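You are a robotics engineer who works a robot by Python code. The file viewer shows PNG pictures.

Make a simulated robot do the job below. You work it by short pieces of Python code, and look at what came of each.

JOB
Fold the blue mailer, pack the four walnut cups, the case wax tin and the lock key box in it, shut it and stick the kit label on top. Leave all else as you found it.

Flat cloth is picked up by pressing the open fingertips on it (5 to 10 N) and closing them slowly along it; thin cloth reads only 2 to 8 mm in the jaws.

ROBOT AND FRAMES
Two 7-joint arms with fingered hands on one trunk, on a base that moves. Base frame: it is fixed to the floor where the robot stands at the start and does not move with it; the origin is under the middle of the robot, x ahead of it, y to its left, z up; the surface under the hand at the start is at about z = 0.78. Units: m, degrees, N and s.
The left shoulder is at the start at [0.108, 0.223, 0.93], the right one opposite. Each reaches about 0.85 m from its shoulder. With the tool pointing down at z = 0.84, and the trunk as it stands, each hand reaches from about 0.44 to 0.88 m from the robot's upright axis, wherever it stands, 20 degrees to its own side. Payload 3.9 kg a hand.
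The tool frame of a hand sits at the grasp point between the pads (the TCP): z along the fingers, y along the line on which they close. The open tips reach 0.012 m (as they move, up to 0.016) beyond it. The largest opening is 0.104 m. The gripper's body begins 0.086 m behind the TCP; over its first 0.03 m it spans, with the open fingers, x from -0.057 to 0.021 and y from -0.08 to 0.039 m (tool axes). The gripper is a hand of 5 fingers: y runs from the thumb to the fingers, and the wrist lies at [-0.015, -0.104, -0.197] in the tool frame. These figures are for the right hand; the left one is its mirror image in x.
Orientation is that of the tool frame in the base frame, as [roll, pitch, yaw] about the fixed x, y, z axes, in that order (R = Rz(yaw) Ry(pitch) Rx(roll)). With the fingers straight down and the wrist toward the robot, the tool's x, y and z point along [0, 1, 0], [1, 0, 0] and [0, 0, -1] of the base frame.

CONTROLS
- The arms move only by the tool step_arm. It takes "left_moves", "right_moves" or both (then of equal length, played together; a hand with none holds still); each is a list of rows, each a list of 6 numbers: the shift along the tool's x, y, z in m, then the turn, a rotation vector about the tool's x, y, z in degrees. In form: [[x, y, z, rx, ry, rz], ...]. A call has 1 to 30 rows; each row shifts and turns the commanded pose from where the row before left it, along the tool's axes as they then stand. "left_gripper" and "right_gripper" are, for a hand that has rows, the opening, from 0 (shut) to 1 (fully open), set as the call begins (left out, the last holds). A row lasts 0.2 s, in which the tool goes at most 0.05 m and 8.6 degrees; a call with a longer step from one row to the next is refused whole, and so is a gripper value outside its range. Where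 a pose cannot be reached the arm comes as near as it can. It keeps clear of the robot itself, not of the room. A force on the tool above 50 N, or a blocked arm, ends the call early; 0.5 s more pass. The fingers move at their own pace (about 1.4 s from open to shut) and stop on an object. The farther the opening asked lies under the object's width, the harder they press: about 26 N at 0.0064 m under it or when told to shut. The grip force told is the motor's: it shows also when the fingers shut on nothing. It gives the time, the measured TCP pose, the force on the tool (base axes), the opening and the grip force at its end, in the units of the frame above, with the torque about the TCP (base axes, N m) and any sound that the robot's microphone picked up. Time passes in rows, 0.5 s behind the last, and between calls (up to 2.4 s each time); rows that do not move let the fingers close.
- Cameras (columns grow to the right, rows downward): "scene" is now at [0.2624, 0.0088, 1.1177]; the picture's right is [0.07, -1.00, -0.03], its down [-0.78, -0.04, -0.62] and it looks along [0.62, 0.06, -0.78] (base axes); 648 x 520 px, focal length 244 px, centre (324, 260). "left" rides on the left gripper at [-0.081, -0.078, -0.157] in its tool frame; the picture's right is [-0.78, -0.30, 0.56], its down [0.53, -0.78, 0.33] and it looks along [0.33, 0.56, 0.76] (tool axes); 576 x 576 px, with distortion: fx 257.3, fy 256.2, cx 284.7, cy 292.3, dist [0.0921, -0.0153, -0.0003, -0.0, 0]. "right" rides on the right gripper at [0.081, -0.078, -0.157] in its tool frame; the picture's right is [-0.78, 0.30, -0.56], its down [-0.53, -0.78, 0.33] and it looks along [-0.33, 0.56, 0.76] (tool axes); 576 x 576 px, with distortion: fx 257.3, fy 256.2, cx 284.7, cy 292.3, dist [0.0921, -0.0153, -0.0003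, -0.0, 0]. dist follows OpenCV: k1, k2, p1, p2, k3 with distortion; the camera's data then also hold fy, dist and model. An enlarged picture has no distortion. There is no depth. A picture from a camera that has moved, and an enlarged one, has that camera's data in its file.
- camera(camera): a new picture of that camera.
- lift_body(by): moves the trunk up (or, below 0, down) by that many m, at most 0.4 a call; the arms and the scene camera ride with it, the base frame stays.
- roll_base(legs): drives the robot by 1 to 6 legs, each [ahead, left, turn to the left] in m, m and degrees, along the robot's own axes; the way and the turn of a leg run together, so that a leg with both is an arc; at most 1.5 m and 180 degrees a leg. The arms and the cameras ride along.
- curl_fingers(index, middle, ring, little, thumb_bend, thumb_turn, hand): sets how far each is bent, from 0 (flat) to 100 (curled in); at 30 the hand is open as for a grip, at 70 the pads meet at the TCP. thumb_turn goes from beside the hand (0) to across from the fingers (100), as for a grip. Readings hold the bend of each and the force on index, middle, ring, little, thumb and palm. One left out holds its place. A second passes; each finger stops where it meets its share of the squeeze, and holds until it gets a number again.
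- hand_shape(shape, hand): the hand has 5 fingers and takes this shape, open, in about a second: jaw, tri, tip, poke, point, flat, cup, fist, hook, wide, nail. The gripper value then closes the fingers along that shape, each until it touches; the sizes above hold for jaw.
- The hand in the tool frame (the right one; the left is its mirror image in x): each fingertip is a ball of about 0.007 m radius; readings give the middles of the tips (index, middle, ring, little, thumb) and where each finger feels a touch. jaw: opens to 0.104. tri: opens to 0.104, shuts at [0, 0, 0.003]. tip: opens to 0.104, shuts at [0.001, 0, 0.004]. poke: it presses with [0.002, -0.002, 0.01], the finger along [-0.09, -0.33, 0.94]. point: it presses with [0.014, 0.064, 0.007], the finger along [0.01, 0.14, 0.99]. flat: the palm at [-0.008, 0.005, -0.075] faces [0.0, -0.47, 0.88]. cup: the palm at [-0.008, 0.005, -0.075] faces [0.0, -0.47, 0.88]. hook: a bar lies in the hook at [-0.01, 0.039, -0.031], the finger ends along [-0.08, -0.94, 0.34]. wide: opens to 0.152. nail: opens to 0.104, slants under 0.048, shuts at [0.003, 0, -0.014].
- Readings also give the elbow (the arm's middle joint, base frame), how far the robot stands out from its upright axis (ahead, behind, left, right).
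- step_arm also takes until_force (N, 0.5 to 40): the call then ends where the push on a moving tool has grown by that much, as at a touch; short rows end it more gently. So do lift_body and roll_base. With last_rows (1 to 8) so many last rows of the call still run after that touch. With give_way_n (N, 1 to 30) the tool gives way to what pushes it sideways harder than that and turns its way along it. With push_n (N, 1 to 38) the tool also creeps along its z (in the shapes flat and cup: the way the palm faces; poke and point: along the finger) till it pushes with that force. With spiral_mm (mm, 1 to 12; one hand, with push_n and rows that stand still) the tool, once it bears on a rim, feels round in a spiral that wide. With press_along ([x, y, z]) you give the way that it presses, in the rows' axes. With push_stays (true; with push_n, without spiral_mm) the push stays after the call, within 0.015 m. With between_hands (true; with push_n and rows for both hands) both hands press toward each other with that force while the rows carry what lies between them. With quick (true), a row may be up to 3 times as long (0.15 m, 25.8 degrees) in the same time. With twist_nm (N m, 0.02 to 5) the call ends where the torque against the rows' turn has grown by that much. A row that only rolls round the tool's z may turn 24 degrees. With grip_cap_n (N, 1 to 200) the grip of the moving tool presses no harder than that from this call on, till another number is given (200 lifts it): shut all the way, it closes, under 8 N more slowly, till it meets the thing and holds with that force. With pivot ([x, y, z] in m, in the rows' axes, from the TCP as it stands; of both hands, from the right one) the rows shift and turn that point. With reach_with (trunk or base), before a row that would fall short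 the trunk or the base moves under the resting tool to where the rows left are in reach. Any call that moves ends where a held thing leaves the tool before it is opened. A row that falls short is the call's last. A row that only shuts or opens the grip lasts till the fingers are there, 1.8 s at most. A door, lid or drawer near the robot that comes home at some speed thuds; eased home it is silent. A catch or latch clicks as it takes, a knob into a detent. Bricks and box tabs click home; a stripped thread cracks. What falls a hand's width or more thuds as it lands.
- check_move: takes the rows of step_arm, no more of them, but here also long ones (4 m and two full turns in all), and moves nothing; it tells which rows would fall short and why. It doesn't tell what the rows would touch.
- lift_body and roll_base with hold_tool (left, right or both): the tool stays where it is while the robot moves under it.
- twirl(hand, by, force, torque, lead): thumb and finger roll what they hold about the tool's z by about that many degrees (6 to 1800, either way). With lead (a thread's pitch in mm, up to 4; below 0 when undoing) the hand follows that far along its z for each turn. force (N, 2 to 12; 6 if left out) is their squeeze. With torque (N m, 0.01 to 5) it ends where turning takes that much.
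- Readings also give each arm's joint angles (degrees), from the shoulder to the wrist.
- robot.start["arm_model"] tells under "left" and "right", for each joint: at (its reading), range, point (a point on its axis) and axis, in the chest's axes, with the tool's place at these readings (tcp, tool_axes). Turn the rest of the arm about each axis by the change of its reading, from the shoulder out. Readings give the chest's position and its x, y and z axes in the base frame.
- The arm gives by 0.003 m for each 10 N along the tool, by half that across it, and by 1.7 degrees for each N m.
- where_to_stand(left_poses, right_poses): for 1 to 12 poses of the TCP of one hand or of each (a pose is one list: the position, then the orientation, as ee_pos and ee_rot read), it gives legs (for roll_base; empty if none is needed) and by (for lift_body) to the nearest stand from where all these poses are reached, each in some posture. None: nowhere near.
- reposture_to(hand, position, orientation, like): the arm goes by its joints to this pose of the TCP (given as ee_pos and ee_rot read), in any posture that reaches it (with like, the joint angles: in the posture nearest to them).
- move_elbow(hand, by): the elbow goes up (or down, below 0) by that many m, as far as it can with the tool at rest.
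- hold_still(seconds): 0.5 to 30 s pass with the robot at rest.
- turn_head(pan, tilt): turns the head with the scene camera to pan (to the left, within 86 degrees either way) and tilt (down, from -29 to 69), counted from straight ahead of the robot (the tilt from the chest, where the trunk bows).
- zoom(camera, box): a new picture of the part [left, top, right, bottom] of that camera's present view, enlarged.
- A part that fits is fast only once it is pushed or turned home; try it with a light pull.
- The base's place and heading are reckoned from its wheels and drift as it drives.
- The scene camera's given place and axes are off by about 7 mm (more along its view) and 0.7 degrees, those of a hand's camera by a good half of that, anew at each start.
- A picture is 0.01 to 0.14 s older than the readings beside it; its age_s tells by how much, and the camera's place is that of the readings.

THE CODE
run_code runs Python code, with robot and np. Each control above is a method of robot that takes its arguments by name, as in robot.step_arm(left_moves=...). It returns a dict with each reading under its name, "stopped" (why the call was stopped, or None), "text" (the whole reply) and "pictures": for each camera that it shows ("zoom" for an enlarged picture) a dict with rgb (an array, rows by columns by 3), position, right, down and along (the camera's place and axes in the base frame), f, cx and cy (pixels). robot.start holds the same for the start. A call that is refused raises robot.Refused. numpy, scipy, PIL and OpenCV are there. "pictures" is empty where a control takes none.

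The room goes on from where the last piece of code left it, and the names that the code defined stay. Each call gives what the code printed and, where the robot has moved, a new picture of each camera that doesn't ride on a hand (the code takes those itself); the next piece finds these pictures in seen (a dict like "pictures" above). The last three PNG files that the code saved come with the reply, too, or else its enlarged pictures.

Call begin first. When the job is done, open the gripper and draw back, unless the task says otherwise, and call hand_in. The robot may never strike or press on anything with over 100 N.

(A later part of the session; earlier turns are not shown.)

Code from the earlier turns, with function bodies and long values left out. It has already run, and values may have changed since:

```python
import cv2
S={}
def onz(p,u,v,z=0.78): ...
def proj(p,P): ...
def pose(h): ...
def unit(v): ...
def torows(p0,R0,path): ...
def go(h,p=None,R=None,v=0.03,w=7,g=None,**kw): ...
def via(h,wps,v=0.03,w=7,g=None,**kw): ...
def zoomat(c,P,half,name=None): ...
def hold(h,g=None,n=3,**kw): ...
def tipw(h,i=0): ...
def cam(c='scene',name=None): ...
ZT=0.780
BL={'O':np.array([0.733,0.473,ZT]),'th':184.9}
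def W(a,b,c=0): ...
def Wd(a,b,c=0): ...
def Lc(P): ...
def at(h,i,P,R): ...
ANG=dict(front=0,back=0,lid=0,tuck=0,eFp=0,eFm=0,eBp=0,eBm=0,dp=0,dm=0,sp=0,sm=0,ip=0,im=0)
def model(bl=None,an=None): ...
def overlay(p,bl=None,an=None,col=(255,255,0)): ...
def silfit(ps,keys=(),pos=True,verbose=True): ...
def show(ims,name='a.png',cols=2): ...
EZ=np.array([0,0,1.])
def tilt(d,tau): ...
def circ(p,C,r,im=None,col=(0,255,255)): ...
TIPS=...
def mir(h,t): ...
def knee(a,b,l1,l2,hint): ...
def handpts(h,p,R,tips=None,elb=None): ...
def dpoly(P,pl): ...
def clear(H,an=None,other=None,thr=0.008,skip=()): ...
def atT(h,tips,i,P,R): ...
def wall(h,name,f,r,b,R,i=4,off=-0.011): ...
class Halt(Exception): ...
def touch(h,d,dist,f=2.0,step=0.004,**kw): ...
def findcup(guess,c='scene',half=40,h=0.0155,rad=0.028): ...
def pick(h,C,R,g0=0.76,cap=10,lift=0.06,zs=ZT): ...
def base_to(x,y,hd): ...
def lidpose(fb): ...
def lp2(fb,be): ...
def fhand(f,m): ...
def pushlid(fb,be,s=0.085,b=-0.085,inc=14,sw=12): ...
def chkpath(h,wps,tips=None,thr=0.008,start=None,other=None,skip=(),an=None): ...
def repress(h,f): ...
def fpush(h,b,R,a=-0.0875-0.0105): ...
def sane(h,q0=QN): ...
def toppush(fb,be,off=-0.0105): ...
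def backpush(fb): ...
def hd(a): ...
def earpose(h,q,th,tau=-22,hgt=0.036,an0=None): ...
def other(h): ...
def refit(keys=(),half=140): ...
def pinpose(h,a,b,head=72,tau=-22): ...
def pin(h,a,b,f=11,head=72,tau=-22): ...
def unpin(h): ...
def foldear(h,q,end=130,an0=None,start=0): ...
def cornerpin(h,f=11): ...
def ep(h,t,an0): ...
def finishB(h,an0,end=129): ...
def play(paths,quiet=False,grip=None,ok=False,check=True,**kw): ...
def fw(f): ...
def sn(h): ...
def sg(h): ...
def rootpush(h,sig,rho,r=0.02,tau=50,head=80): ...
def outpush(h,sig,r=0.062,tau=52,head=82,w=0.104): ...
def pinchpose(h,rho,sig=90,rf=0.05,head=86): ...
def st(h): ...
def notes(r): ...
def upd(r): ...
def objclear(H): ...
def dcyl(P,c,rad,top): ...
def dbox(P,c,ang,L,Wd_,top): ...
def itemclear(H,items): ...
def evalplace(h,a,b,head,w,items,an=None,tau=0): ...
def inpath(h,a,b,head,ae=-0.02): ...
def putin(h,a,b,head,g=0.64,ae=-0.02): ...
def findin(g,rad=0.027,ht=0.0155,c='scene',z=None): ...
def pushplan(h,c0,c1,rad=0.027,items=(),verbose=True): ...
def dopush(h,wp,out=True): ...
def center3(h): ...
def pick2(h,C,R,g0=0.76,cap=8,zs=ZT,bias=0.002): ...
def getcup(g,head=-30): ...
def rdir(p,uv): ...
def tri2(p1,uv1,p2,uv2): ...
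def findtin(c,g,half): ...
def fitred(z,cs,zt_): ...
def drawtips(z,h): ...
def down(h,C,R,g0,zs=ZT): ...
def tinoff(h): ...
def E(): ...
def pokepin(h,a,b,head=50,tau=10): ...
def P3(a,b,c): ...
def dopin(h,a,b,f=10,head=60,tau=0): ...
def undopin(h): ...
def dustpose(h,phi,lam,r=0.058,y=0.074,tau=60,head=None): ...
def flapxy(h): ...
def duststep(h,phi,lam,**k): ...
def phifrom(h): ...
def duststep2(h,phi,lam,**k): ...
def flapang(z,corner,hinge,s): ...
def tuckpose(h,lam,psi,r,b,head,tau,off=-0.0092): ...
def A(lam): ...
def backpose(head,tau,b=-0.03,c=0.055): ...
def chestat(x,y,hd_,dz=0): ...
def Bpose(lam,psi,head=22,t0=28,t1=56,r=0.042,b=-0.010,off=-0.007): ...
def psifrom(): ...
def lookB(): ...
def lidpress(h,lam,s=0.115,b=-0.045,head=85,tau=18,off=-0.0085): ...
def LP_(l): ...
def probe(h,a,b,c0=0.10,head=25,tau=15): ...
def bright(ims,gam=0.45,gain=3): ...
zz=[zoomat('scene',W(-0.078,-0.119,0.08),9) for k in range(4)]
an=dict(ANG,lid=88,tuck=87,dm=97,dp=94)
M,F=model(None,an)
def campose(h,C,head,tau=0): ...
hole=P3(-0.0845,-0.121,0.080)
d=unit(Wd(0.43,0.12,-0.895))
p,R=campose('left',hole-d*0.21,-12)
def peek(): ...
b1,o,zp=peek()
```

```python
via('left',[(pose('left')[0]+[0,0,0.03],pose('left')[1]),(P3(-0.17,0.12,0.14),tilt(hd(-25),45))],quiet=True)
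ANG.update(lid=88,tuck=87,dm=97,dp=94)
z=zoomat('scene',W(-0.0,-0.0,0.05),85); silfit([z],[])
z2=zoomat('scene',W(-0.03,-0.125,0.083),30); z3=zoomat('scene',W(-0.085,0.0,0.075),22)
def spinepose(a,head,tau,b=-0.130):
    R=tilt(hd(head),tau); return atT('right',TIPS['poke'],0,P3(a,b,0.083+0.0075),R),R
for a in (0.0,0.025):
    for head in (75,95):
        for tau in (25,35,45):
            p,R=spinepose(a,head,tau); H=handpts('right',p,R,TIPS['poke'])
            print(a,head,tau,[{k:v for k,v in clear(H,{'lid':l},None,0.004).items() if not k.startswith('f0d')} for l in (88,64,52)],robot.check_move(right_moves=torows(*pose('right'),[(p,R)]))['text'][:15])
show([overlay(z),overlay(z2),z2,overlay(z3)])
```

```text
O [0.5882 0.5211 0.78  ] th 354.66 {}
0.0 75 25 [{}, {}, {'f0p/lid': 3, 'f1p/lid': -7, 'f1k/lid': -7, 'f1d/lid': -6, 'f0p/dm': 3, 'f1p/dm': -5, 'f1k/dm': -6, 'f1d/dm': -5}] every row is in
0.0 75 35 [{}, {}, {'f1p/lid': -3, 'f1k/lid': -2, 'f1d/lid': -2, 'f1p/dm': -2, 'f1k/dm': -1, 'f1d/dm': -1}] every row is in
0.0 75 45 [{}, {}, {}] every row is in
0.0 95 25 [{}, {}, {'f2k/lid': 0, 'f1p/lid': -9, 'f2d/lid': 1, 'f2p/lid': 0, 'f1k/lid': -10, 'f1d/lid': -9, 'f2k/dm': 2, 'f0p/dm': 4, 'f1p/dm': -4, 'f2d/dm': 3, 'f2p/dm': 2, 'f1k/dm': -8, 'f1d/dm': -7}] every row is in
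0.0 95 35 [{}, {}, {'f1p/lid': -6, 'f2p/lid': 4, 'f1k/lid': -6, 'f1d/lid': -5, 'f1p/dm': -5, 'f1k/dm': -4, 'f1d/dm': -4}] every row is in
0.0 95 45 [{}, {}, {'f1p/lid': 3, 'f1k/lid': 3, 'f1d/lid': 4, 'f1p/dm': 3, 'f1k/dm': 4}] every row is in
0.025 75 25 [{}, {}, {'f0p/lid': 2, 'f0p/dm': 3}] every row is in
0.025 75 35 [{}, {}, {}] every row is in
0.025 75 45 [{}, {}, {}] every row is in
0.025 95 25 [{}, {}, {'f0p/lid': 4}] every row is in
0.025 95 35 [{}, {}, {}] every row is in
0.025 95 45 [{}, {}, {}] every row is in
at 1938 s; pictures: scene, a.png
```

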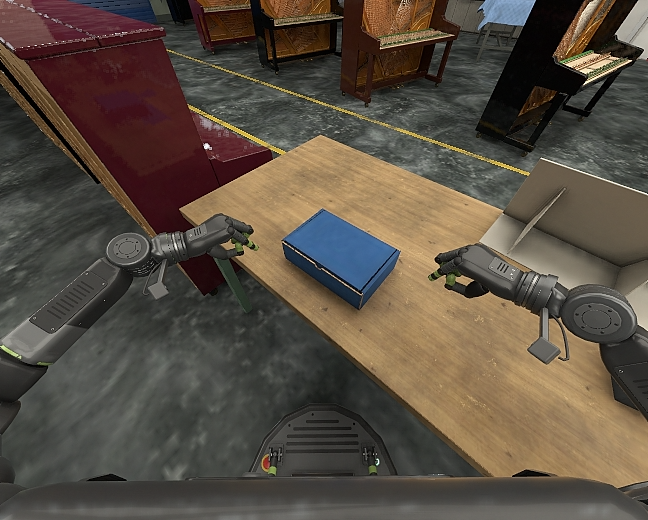

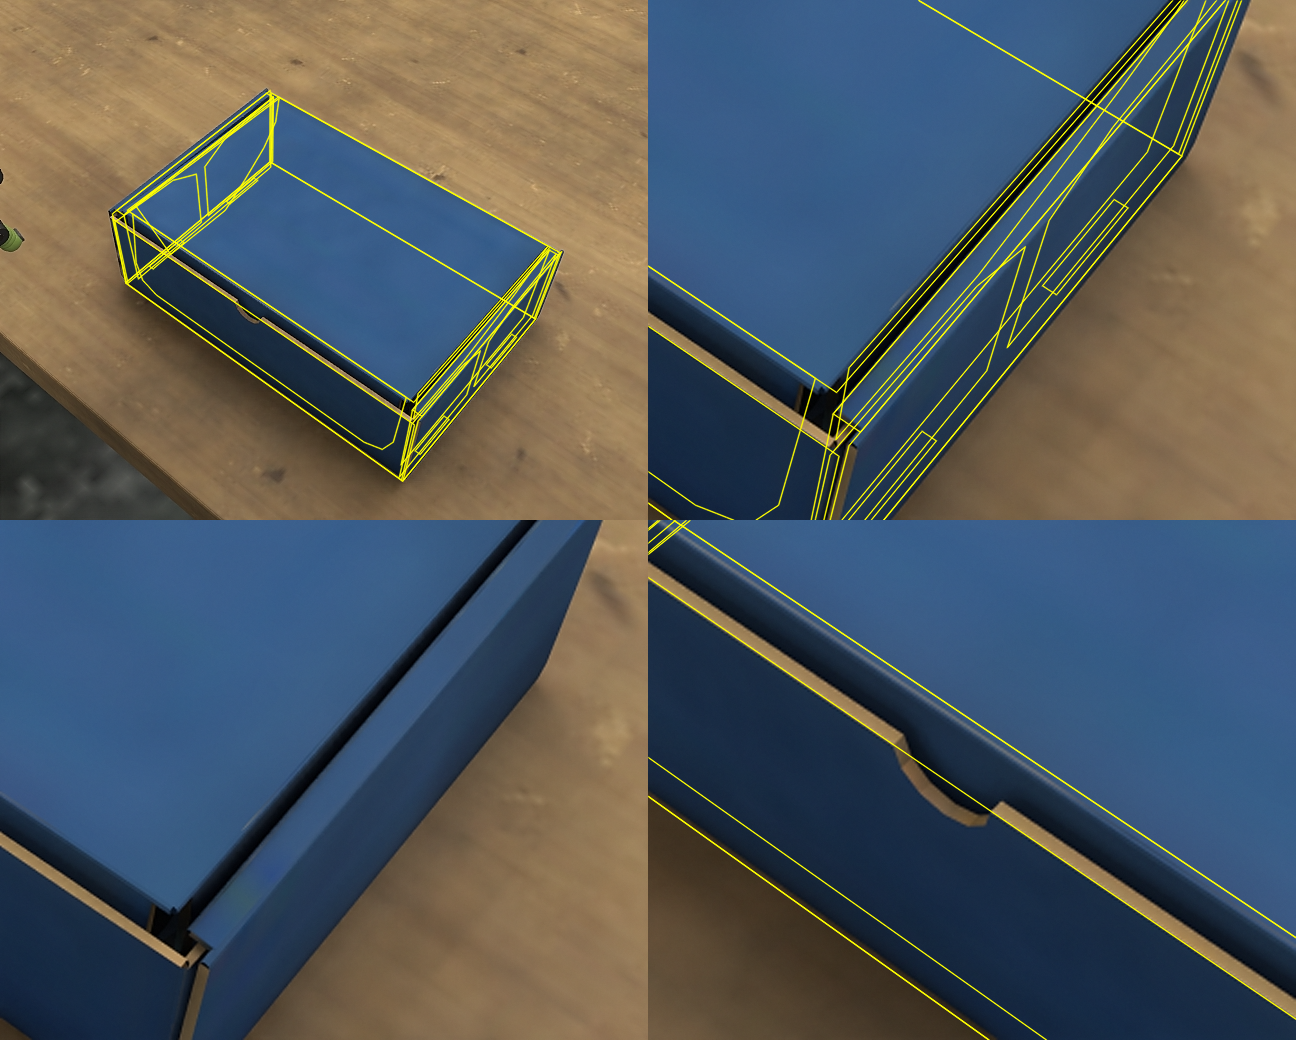

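```python
for uv,c in (((190,413),0.0835),((212,429),0.082),((537,0),0.0835),((570,0),0.082)): print(np.round(Lc(onz(z2,*uv,ZT+c)),4))
for uv,c in (((255,217),0.077),((350,285),0.077),((312,215),0.0855)): print(np.round(Lc(onz(z3,*uv,ZT+c)),4))
h='right'
p,R=spinepose(0.008,78,33,b=-0.1295)
via(h,[(p+Wd(0,-0.03,0.04),R),(p+[0,0,0.008],R)],quiet=True,v=0.02)
z4=zoomat('scene',W(0.008,-0.128,0.09),20); show([drawtips(z4,h),zoomat('right',W(0.008,-0.128,0.085),50)]); print(np.round(Lc(tipw(h,0)),4))
```

```text
[-0.0831 -0.1252  0.0835]
[-0.0824 -0.1306  0.082 ]
[ 0.0651 -0.1241  0.0835]
[ 0.0716 -0.1298  0.082 ]
[-0.0857  0.0141  0.077 ]
[-0.0863 -0.0078  0.077 ]
[-0.0839  0.0026  0.0855]
[ 0.0107 -0.1299  0.101 ]
at 1941 s; pictures: scene, a.png
```

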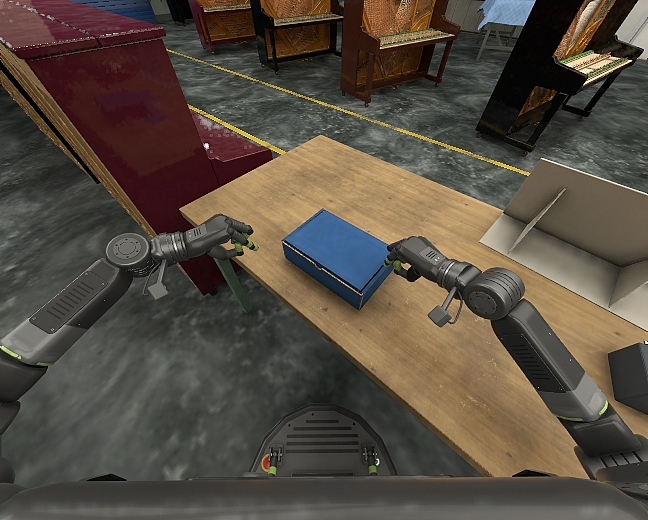

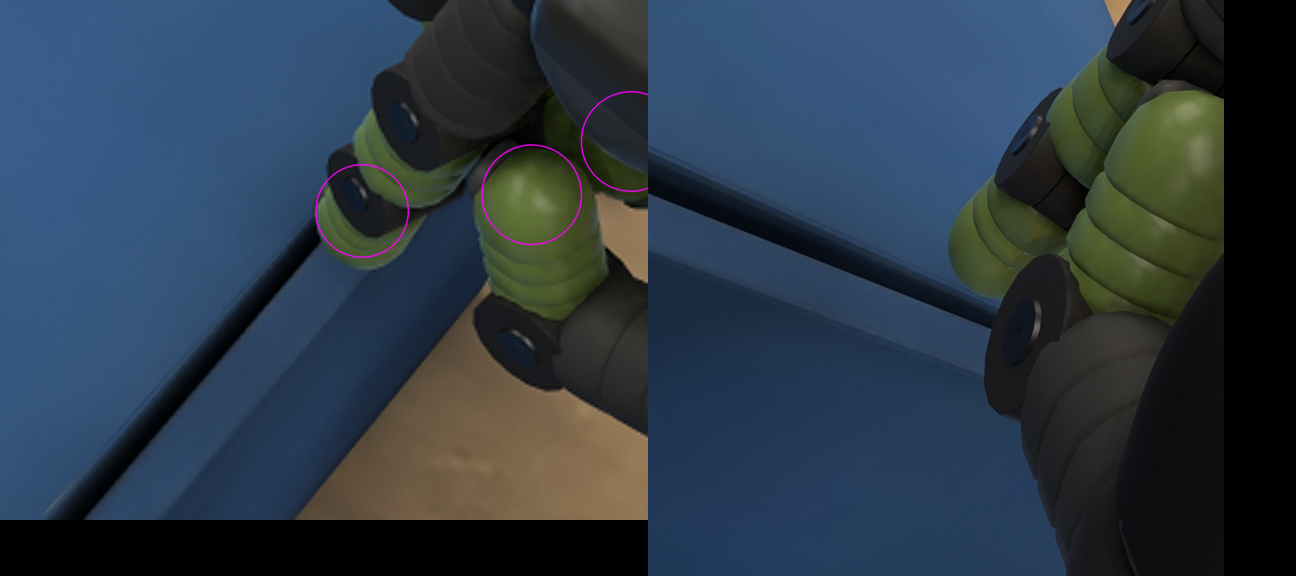

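```python
h='right'
p,R=pose(h); go(h,p+Wd(0,0.001,-0.004),R,v=0.004,quiet=True)
hold(h,None,10,push_n=5,press_along=[float(a) for a in pose(h)[1].T@-EZ]); print(np.round(Lc(tipw(h,0)),4),S[h+'_finger forces'])
repress(h,15); print(np.round(Lc(tipw(h,0)),4),S[h+'_finger forces'])
h='left'
RN=tilt(hd(-15),62); pN=atT(h,TIPS['poke'],0,P3(-0.0935,0.003,0.080),RN)
print(clear(handpts(h,pN,RN,TIPS['poke']),None,None,0.005))
via(h,[(pN+Wd(-0.04,0.0,0.01),RN),(pN+Wd(-0.008,0,0),RN)],quiet=True,v=0.02); hold(h,None,2); print(np.round(Lc(tipw(h,0)),4),S['left_joint angles'])
z4=zoomat('scene',W(0.008,-0.128,0.09),20); z5=zoomat('scene',W(-0.088,0.0,0.08),22); show([z4,z5,zoomat('left',W(-0.088,0.0,0.08),50)],cols=3)
```

```text
[ 0.0078 -0.1304  0.0867] [5.3, 0.0, 0.1, 0.0, 0.0, 0.0]
[-0.5, -1.8, 15.7]
[ 0.0084 -0.1314  0.0856] [16.2, 0.0, 0.0, 0.0, 0.1, 0.0]
{'f0d/front': -6, 'f0d/tuck': 2}
[-0.1018  0.0014  0.0769] [10.9, 26.0, -28.0, 103.1, 124.1, -24.5, -94.5]
at 1949 s; pictures: scene, a.png
```

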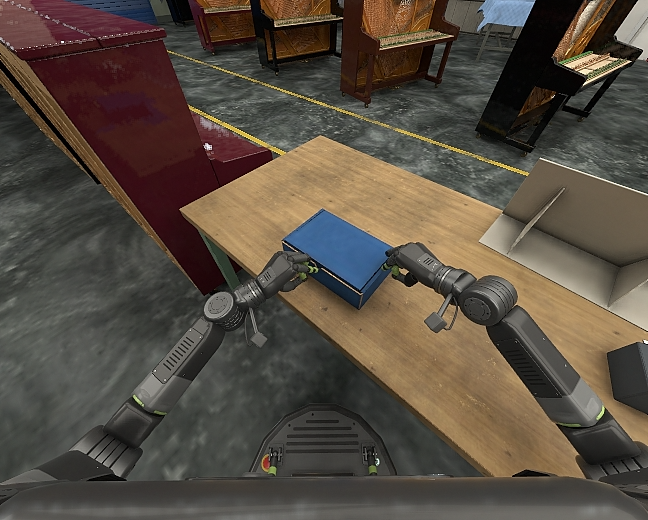

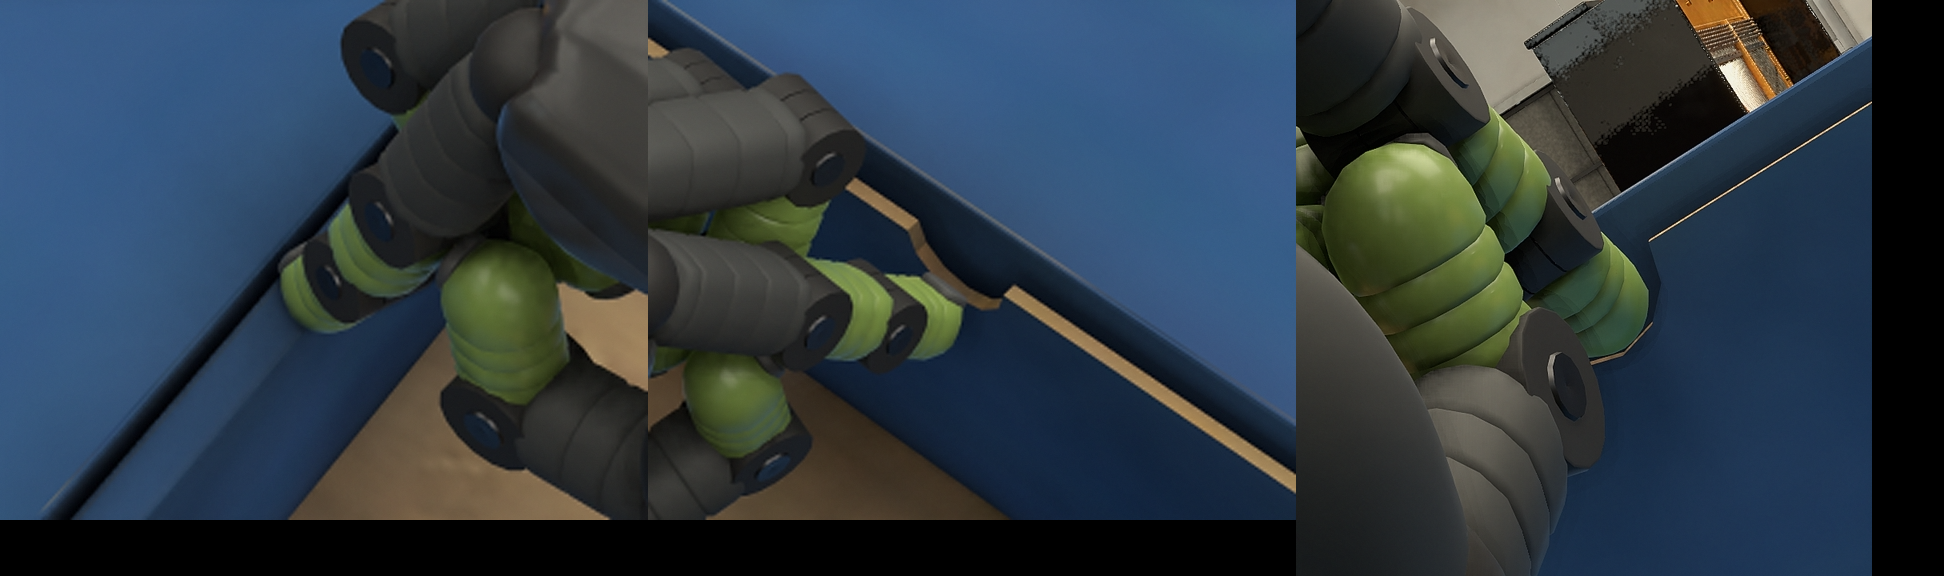

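```python
import inspect
print(BL, ANG)
print(st('left'), st('right'))
```

```text
{'O': array([0.58818294, 0.52111019, 0.78      ]), 'th': np.float64(354.6603992491414)} {'front': 89, 'back': 90, 'lid': 88, 'tuck': 87, 'eFp': 91, 'eFm': 90, 'eBp': 90, 'eBm': 90, 'dp': 94, 'dm': 97, 'sp': 90, 'sm': 90, 'ip': 180, 'im': 180}
 thumb [-0.1401  0.0074  0.0957] idx [-0.1018  0.0014  0.0769] mid [-0.1421  0.0231  0.0989] w 0.0 [0.0, 0.1, 0.1, 0.0, 0.1, 0.1] [0.0, 0.0, 0.6] other [-2.1, -3.3, 14.5]
 thumb [-0.0004 -0.1583  0.1194] idx [ 0.0092 -0.13    0.0861] mid [ 0.013  -0.1653  0.124 ] w 0.0 [14.8, 0.1, 0.0, 0.0, 0.0, 0.0] [-2.1, -3.3, 14.5] other [0.0, 0.0, 0.6]
None None
at 1949 s; pictures: none, as the robot has not moved
```

```python
ps=cam('scene'); pl=cam('left')
z1=zoomat('scene',W(-0.085,0.0,0.07),60)
z2=zoomat('left',W(-0.085,0.0,0.075),60)
print(type(z1), type(ps))
show([ps['rgb'],pl['rgb'],z1['rgb'],z2['rgb']],'a.png',2)
```

```text
<class 'dict'> <class 'dict'>
at 1949 s; pictures: a.png
```

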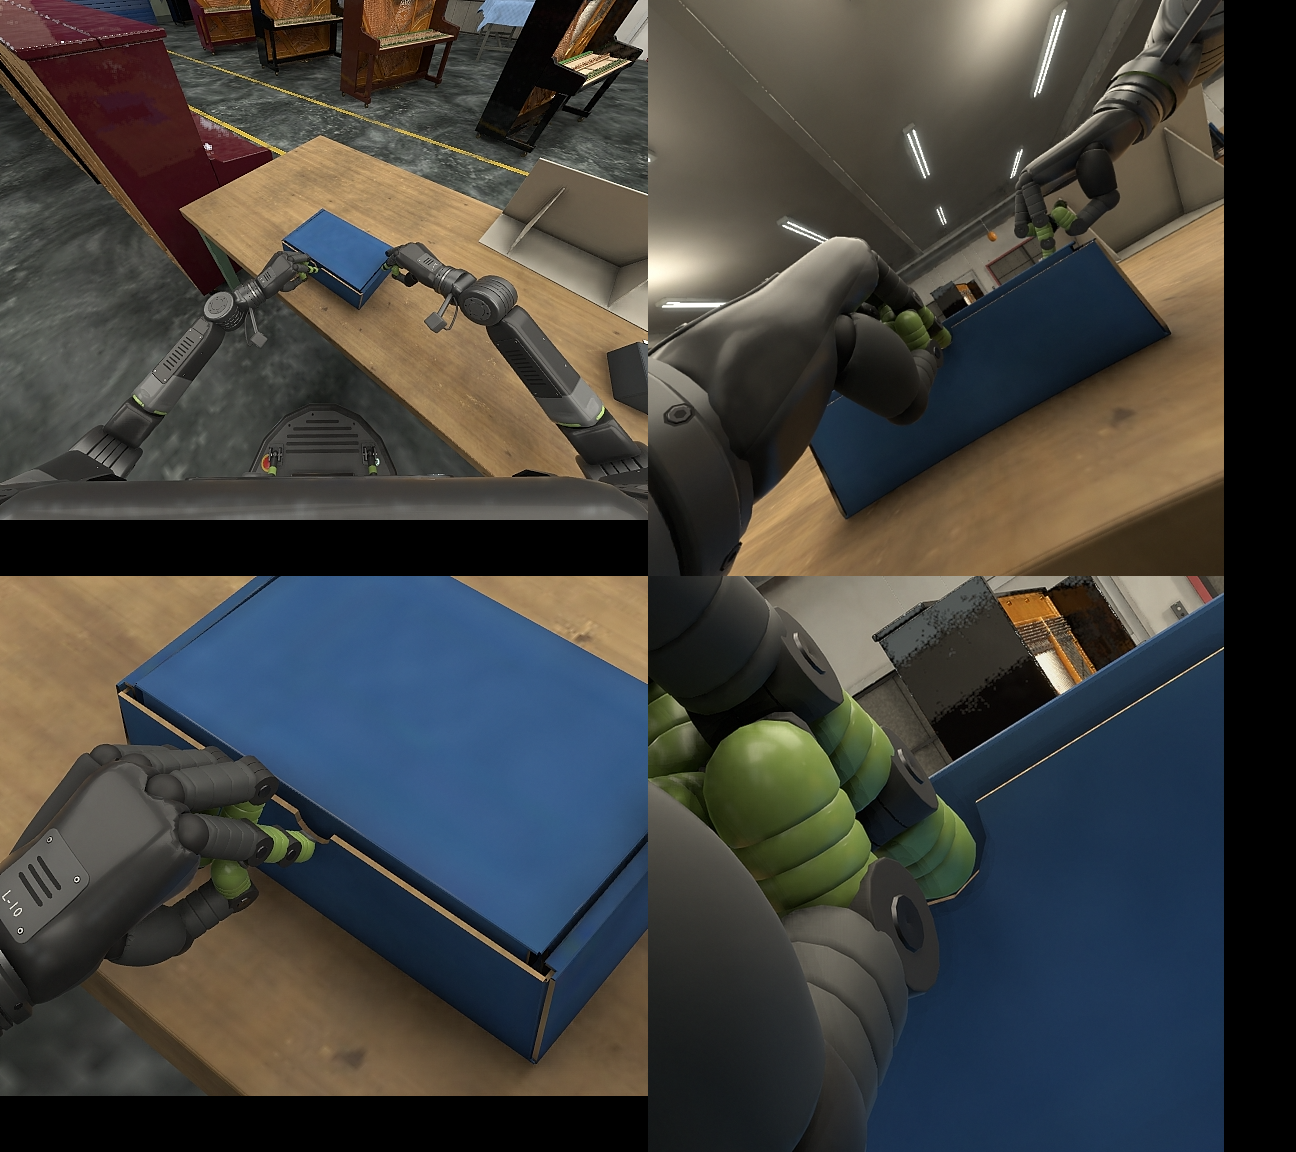

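```python
h='left'
p,R=pose(h)
go(h,p+[0,0,0.002]+Wd(0,0.001),R,quiet=True,v=0.005); st(h)
r=touch(h,Wd(1,0),0.016,f=1.5,step=0.002); st(h)
z1=zoomat('scene',W(-0.085,0.0,0.07),40)
z2=zoomat('left',W(-0.085,0.0,0.075),60)
show([z1['rgb'],z2['rgb']],'a.png',2)
```

```text
thumb [-0.1401  0.0093  0.0975] idx [-0.1018  0.0031  0.0788] mid [-0.142   0.0249  0.1007] w 0.0 [0.1, 0.0, 0.1, 0.0, 0.1, 0.1] [0.3, 0.6, 0.7] other [-1.4, -4.1, 13.0]
left t=1951.8 pos=[0.4967, 0.5354, 0.8629] err=[-5.7  1.2  1.7]mm 0.3deg F=[-0.3, -1.0, 0.6] w=0.0 ff=[0.5, 0.1, 0.1, 0.1, 0.0, 0.0] touch=[[0.0023, 0.0026, 0.0109], None, None, None, None]
  NOTE: ["stopped in row 7 (left hand): the force on the tool changed by as much as was asked; the commanded pose now lies on the row's line, as far along as the tool got"]
 thumb [-0.1299  0.0098  0.0993] idx [-0.0908  0.0026  0.0814] mid [-0.1318  0.0254  0.1025] w 0.0 [0.5, 0.1, 0.1, 0.1, 0.0, 0.0] [-0.3, -1.0, 0.6] other [-2.2, -2.5, 14.2]
at 1952 s; pictures: scene, a.png
```

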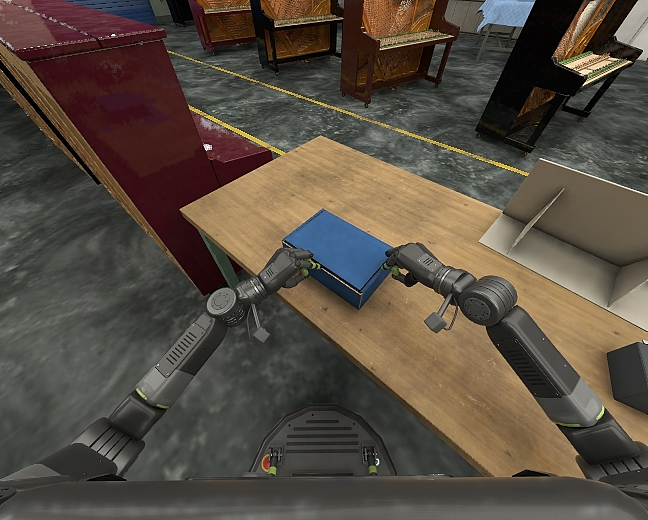

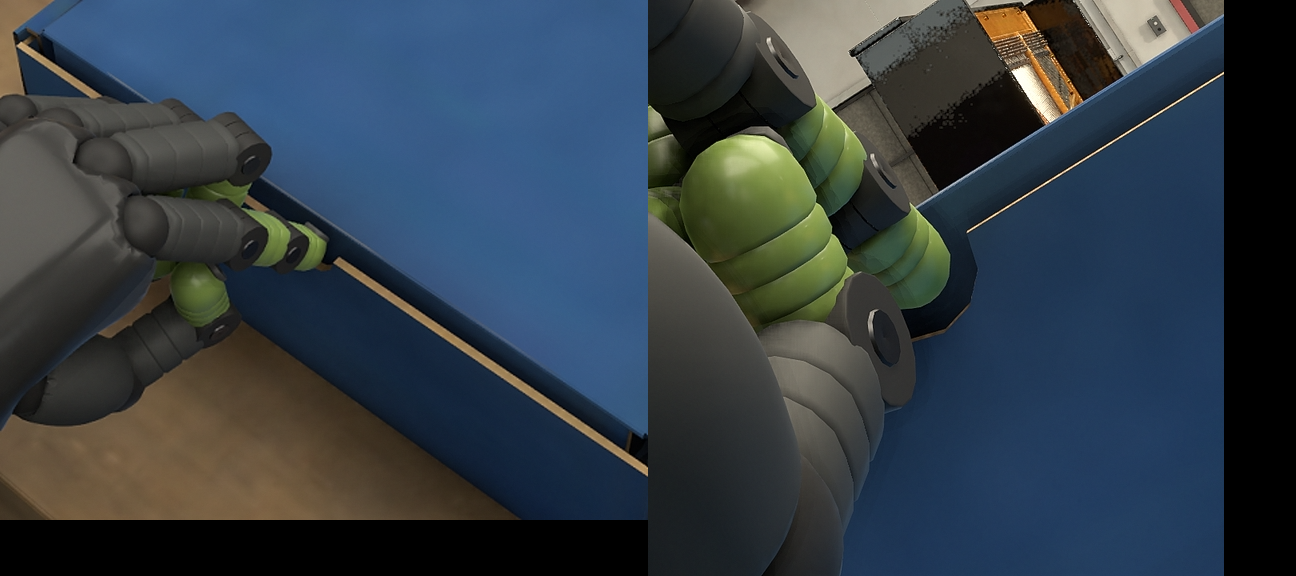

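```python
h='left'
p,R=pose(h)
go(h,p+[0,0,-0.0025]-Wd(0.001,0),R,quiet=True,v=0.005); st(h)
pa=[float(x) for x in pose(h)[1].T@Wd(1,0)]
hold(h,None,8,push_n=3.5,press_along=pa); st(h)
def drag(d,n,f,dirn):
    R=pose(h)[1]; s=R.T@(np.array(d)/n)
    r=upd(robot.step_arm(left_moves=[[float(s[0]),float(s[1]),float(s[2]),0,0,0]]*n,push_n=f,press_along=[float(x) for x in R.T@dirn]))
    print(r['stopped']); st(h)
drag([0,0,0.010],8,3.5,Wd(1,0))
z1=zoomat('scene',W(-0.085,0.0,0.07),60)
z2=zoomat('left',W(-0.085,0.0,0.08),80)
show([z1['rgb'],z2['rgb']],'a.png',2)
```

```text
thumb [-0.1319  0.0107  0.096 ] idx [-0.0928  0.0036  0.0781] mid [-0.1339  0.0264  0.0992] w 0.0 [0.0, 0.0, 0.1, 0.0, 0.0, 0.0] [-0.3, 0.5, -0.1] other [-2.7, -2.8, 13.0]
 thumb [-0.1287  0.011   0.0965] idx [-0.0905  0.004   0.0786] mid [-0.1307  0.0267  0.0997] w 0.0 [3.6, 0.1, 0.0, 0.1, 0.0, 0.1] [-1.9, 0.4, -0.4] other [-0.9, -2.0, 13.4]
None
 thumb [-0.1277  0.01    0.1053] idx [-0.0876  0.0029  0.087 ] mid [-0.1296  0.0256  0.1085] w 0.0 [1.6, 0.0, 0.0, 0.1, 0.1, 0.0] [-1.2, -0.4, -0.5] other [-2.2, -3.9, 15.1]
at 1957 s; pictures: scene, a.png
```

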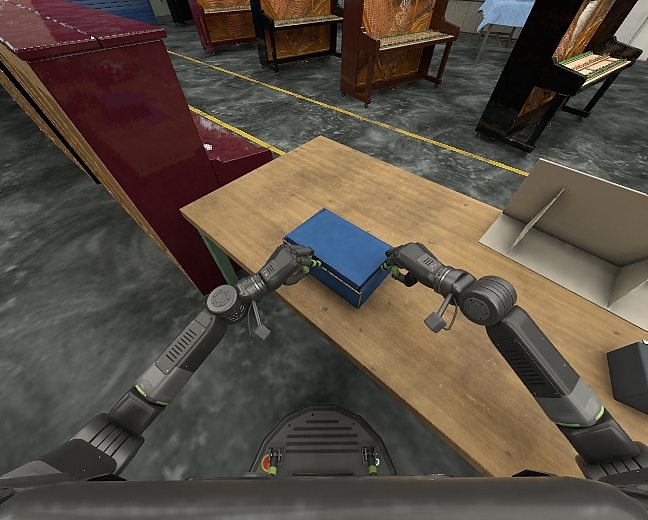

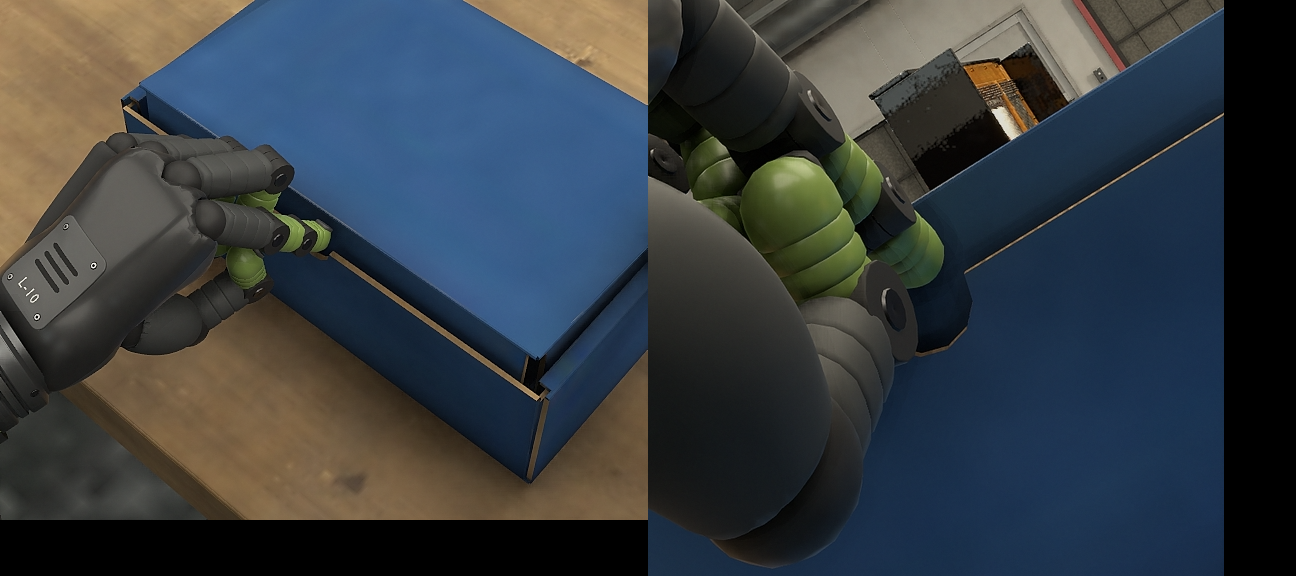

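```python
repress('right',20)
pa=[float(x) for x in pose(h)[1].T@Wd(1,0)]
hold(h,None,3,push_n=2.5,press_along=pa); st(h)
drag(Wd(0.002,0,0.016),8,2.5,Wd(1,0))
z1=zoomat('scene',W(-0.085,0.0,0.07),60)
z2=zoomat('left',W(-0.085,0.0,0.09),100)
show([z1['rgb'],z2['rgb']],'a.png',2)
```

```text
[-2.0, -3.3, 19.3]
 thumb [-0.1268  0.0105  0.1065] idx [-0.0852  0.0029  0.0899] mid [-0.1287  0.0261  0.1097] w 0.0 [3.3, 0.0, 0.0, 0.1, 0.0, 0.0] [-2.8, 0.2, -0.4] other [-1.8, -2.0, 20.4]
None
 thumb [-0.1257  0.0099  0.1225] idx [-0.0842  0.0023  0.1065] mid [-0.1276  0.0255  0.1257] w 0.0 [1.4, 0.0, 0.0, 0.1, 0.0, 0.1] [-1.3, -0.2, -0.2] other [-0.5, -1.9, 19.8]
at 1962 s; pictures: scene, a.png
```

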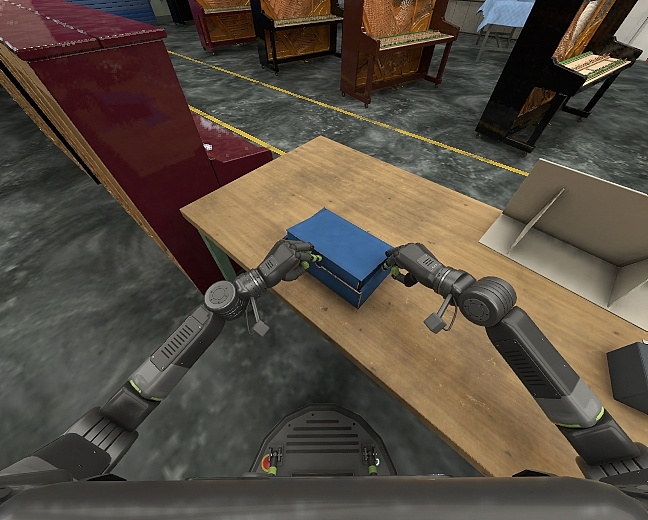

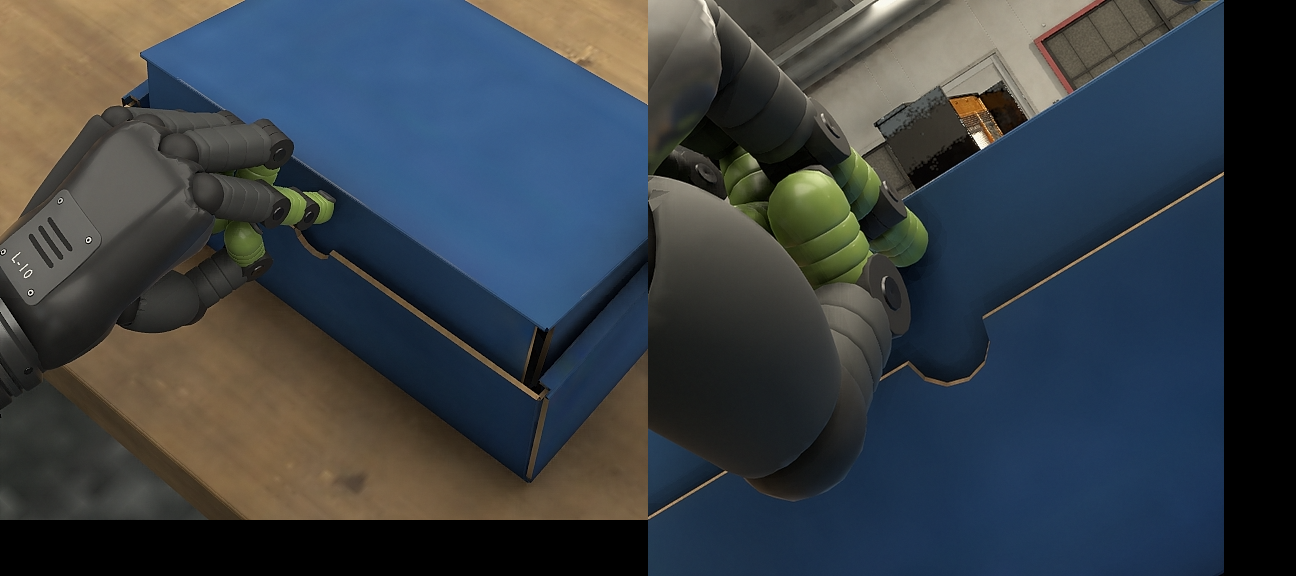

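```python
M_,F_=model(None,ANG)
for k in ('lid','tuck','dm'):
    print(k,np.round([Lc(q) for q in M_[k]],4).tolist())
hold(h,None,3,push_n=2.5,press_along=pa); st(h)
drag(Wd(0.004,0,0.016),8,2.5,Wd(1,0))
z1=zoomat('scene',W(-0.085,0.0,0.09),60)
z2=zoomat('left',W(-0.085,0.0,0.10),130)
show([z1['rgb'],z2['rgb']],'a.png',2)
```

```text
lid [[0.0875, -0.1225, 0.08], [0.0875, 0.1225, 0.08], [-0.0804, 0.1225, 0.0859], [-0.0804, -0.1225, 0.0859]]
tuck [[-0.0804, -0.117, 0.0859], [-0.0804, 0.117, 0.0859], [-0.0848, 0.117, 0.0361], [-0.0861, 0.111, 0.0211], [-0.0866, 0.097, 0.0151], [-0.0866, -0.097, 0.0151], [-0.0861, -0.111, 0.0211], [-0.0848, -0.117, 0.0361]]
dm [[0.0865, -0.121, 0.08], [0.0808, -0.1186, 0.0604], [0.0647, -0.1165, 0.044], [0.0386, -0.1144, 0.0276], [0.0131, -0.1125, 0.0136], [-0.0508, -0.1125, 0.0158], [-0.0734, -0.121, 0.0856]]
 thumb [-0.125   0.0116  0.1226] idx [-0.0835  0.0039  0.1067] mid [-0.1269  0.0272  0.1258] w 0.0 [2.0, 0.1, 0.0, 0.0, 0.0, 0.0] [-2.1, 1.0, -0.1] other [-0.6, -1.6, 19.2]
None
 thumb [-0.123   0.0108  0.1385] idx [-0.0815  0.0032  0.1225] mid [-0.125   0.0264  0.1417] w 0.0 [1.7, 0.1, 0.1, 0.0, 0.0, 0.1] [-0.7, 0.5, 0.6] other [0.0, -1.3, 19.4]
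at 1964 s; pictures: scene, a.png
```

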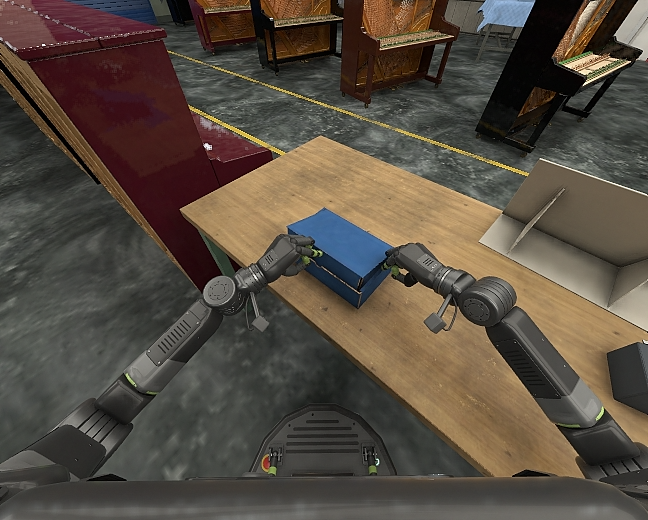

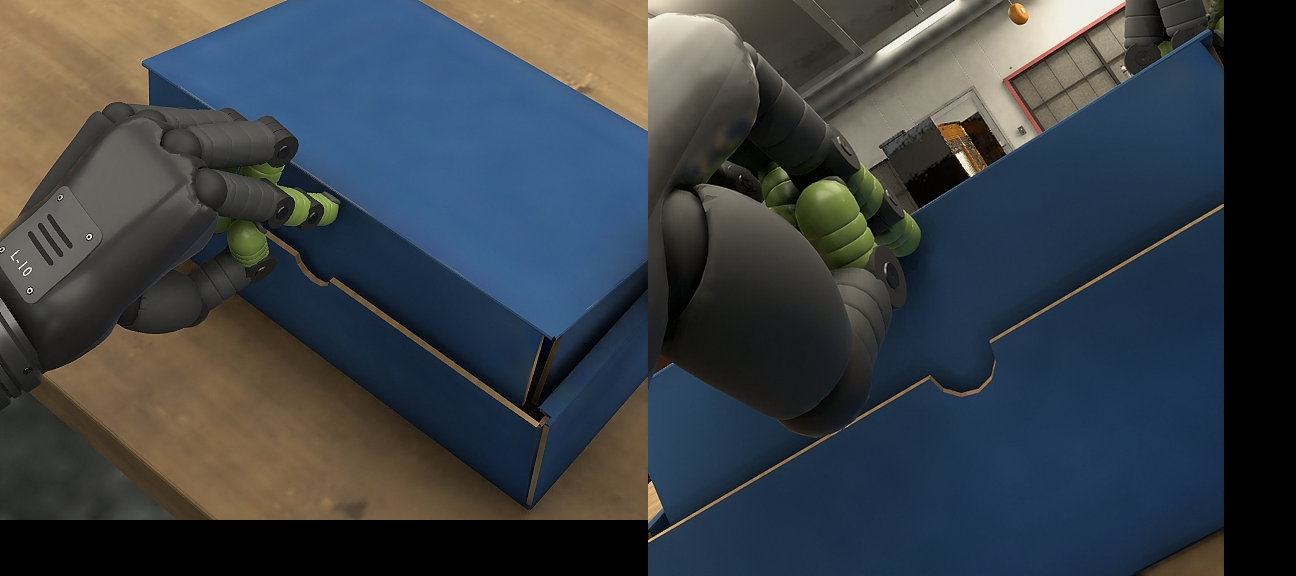

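```python
hold(h,None,3,push_n=2.5,press_along=pa); st(h)
drag(Wd(0.006,0,0.016),8,2.5,Wd(1,0))
z1=zoomat('scene',W(-0.07,0.0,0.10),70)
pl=cam('left')
show([z1['rgb'],pl['rgb']],'a.png',2)
```

```text
thumb [-0.1222  0.0108  0.1376] idx [-0.0807  0.0032  0.1217] mid [-0.1241  0.0265  0.1408] w 0.0 [2.2, 0.0, 0.0, 0.0, 0.0, 0.0] [-1.9, 0.6, 0.6] other [-0.8, -0.9, 20.3]
None
 thumb [-0.115   0.0096  0.1548] idx [-0.0752  0.0024  0.1371] mid [-0.117   0.0253  0.158 ] w 0.0 [0.0, 0.0, 0.0, 0.0, 0.0, 0.0] [-0.5, -1.1, 0.6] other [-0.7, -0.9, 20.0]
at 1967 s; pictures: scene, a.png
```

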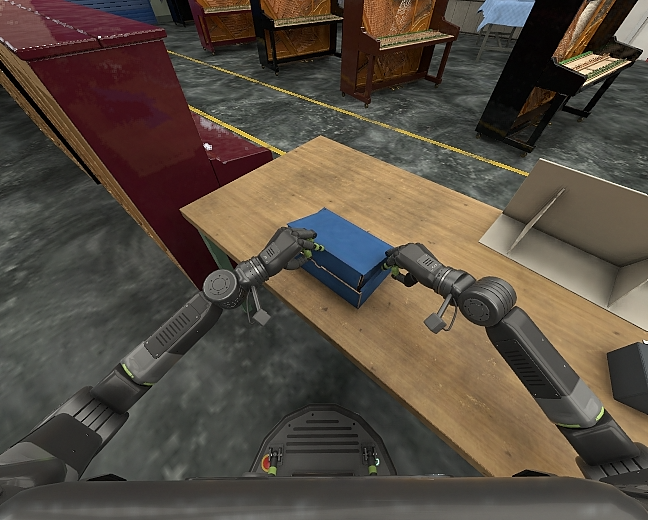

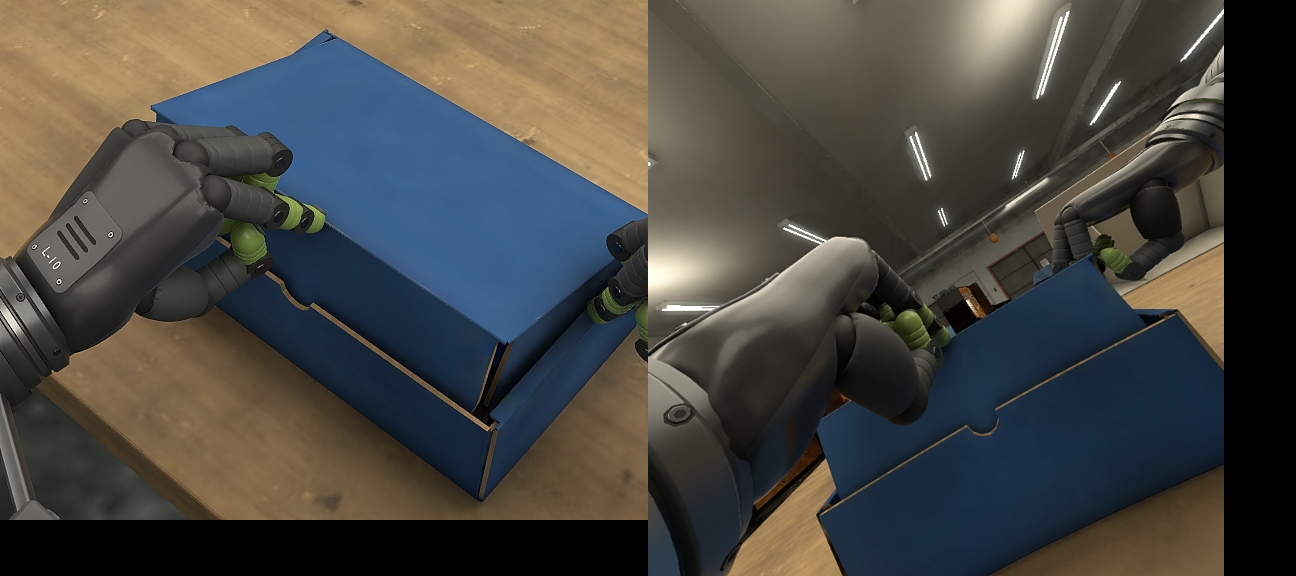

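```python
p,R=pose(h)
go(h,p-Wd(0.018,0),R,quiet=True,v=0.01)
go(h,at(h,0,P3(-0.095,0.002,0.112),R),R,quiet=True,v=0.01); st(h)
r=touch(h,Wd(1,0),0.02,f=1.2,step=0.002); st(h)
hold(h,None,5,push_n=3.2,press_along=pa); st(h)
drag(Wd(0.005,0,0.012),8,3.2,Wd(1,0))
z1=zoomat('scene',W(-0.07,0.0,0.10),70)
pl=cam('left')
show([z1['rgb'],pl['rgb']],'a.png',2)
```

```text
thumb [-0.1357  0.0084  0.1295] idx [-0.0958  0.0011  0.1118] mid [-0.1376  0.0241  0.1327] w 0.0 [0.0, 0.0, 0.0, 0.0, 0.0, 0.1] [-0.9, 0.1, -0.3] other [-0.6, -0.2, 20.0]
left t=1971.7 pos=[0.5068, 0.5336, 0.8937] err=[-3.9  1.   0.5]mm 0.0deg F=[0.6, -0.1, -0.1] w=0.0 ff=[0.1, 0.1, 0.0, 0.0, 0.0, 0.0] touch=None
  NOTE: ["stopped in row 9 (left hand): the force on the tool changed by as much as was asked; the commanded pose now lies on the row's line, as far along as the tool got"]
 thumb [-0.1197  0.009   0.13  ] idx [-0.0802  0.001   0.1122] mid [-0.1216  0.0247  0.1332] w 0.0 [0.1, 0.1, 0.0, 0.0, 0.0, 0.0] [0.6, -0.1, -0.1] other [-0.4, -1.0, 19.5]
 thumb [-0.1193  0.0094  0.1297] idx [-0.081   0.0021  0.1105] mid [-0.1213  0.025   0.1329] w 0.0 [3.9, 0.1, 0.0, 0.0, 0.0, 0.0] [-3.6, 0.5, 0.9] other [1.5, -1.2, 18.4]
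None
 thumb [-0.1165  0.0086  0.1433] idx [-0.0758  0.0014  0.127 ] mid [-0.1184  0.0242  0.1465] w 0.0 [3.2, 0.1, 0.1, 0.1, 0.0, 0.1] [-3.8, -0.5, 1.1] other [0.3, -1.4, 19.2]
at 1975 s; pictures: scene, a.png
```

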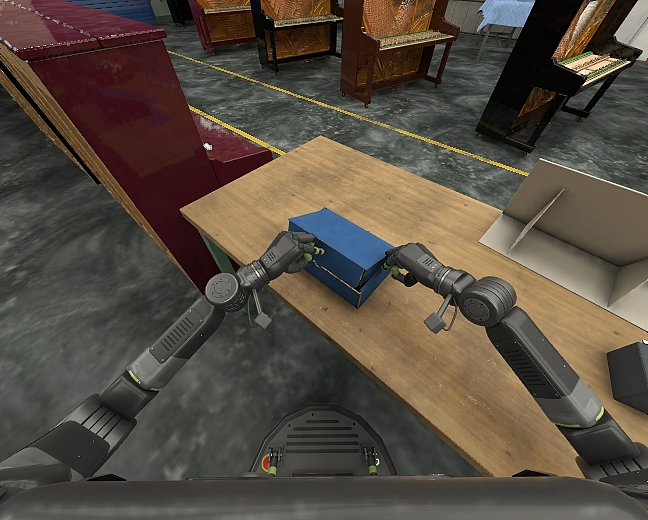

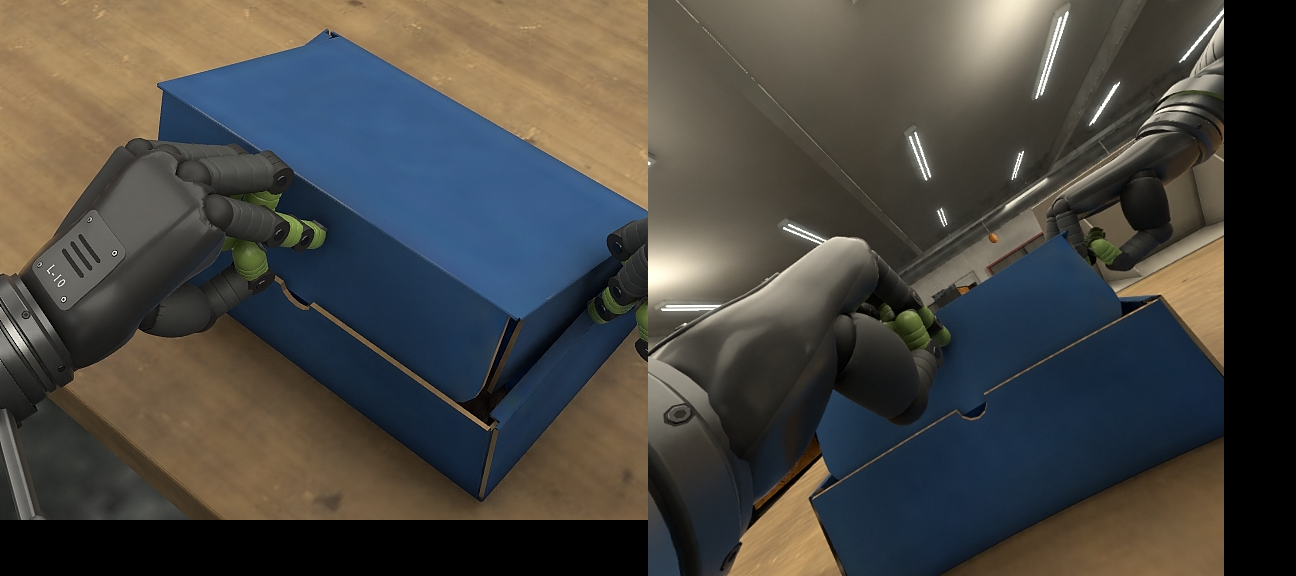

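```python
drag(Wd(0.006,0,0.012),8,3.2,Wd(1,0))
z1=zoomat('scene',W(-0.07,0.0,0.10),70)
pl=cam('left')
show([z1['rgb'],pl['rgb']],'a.png',2)
```

```text
None
 thumb [-0.1122  0.008   0.1554] idx [-0.0707  0.0007  0.1396] mid [-0.1141  0.0236  0.1586] w 0.0 [2.4, 0.1, 0.0, 0.2, 0.0, 0.1] [-2.3, 0.6, 0.3] other [-0.3, -1.5, 19.3]
at 1977 s; pictures: scene, a.png
```

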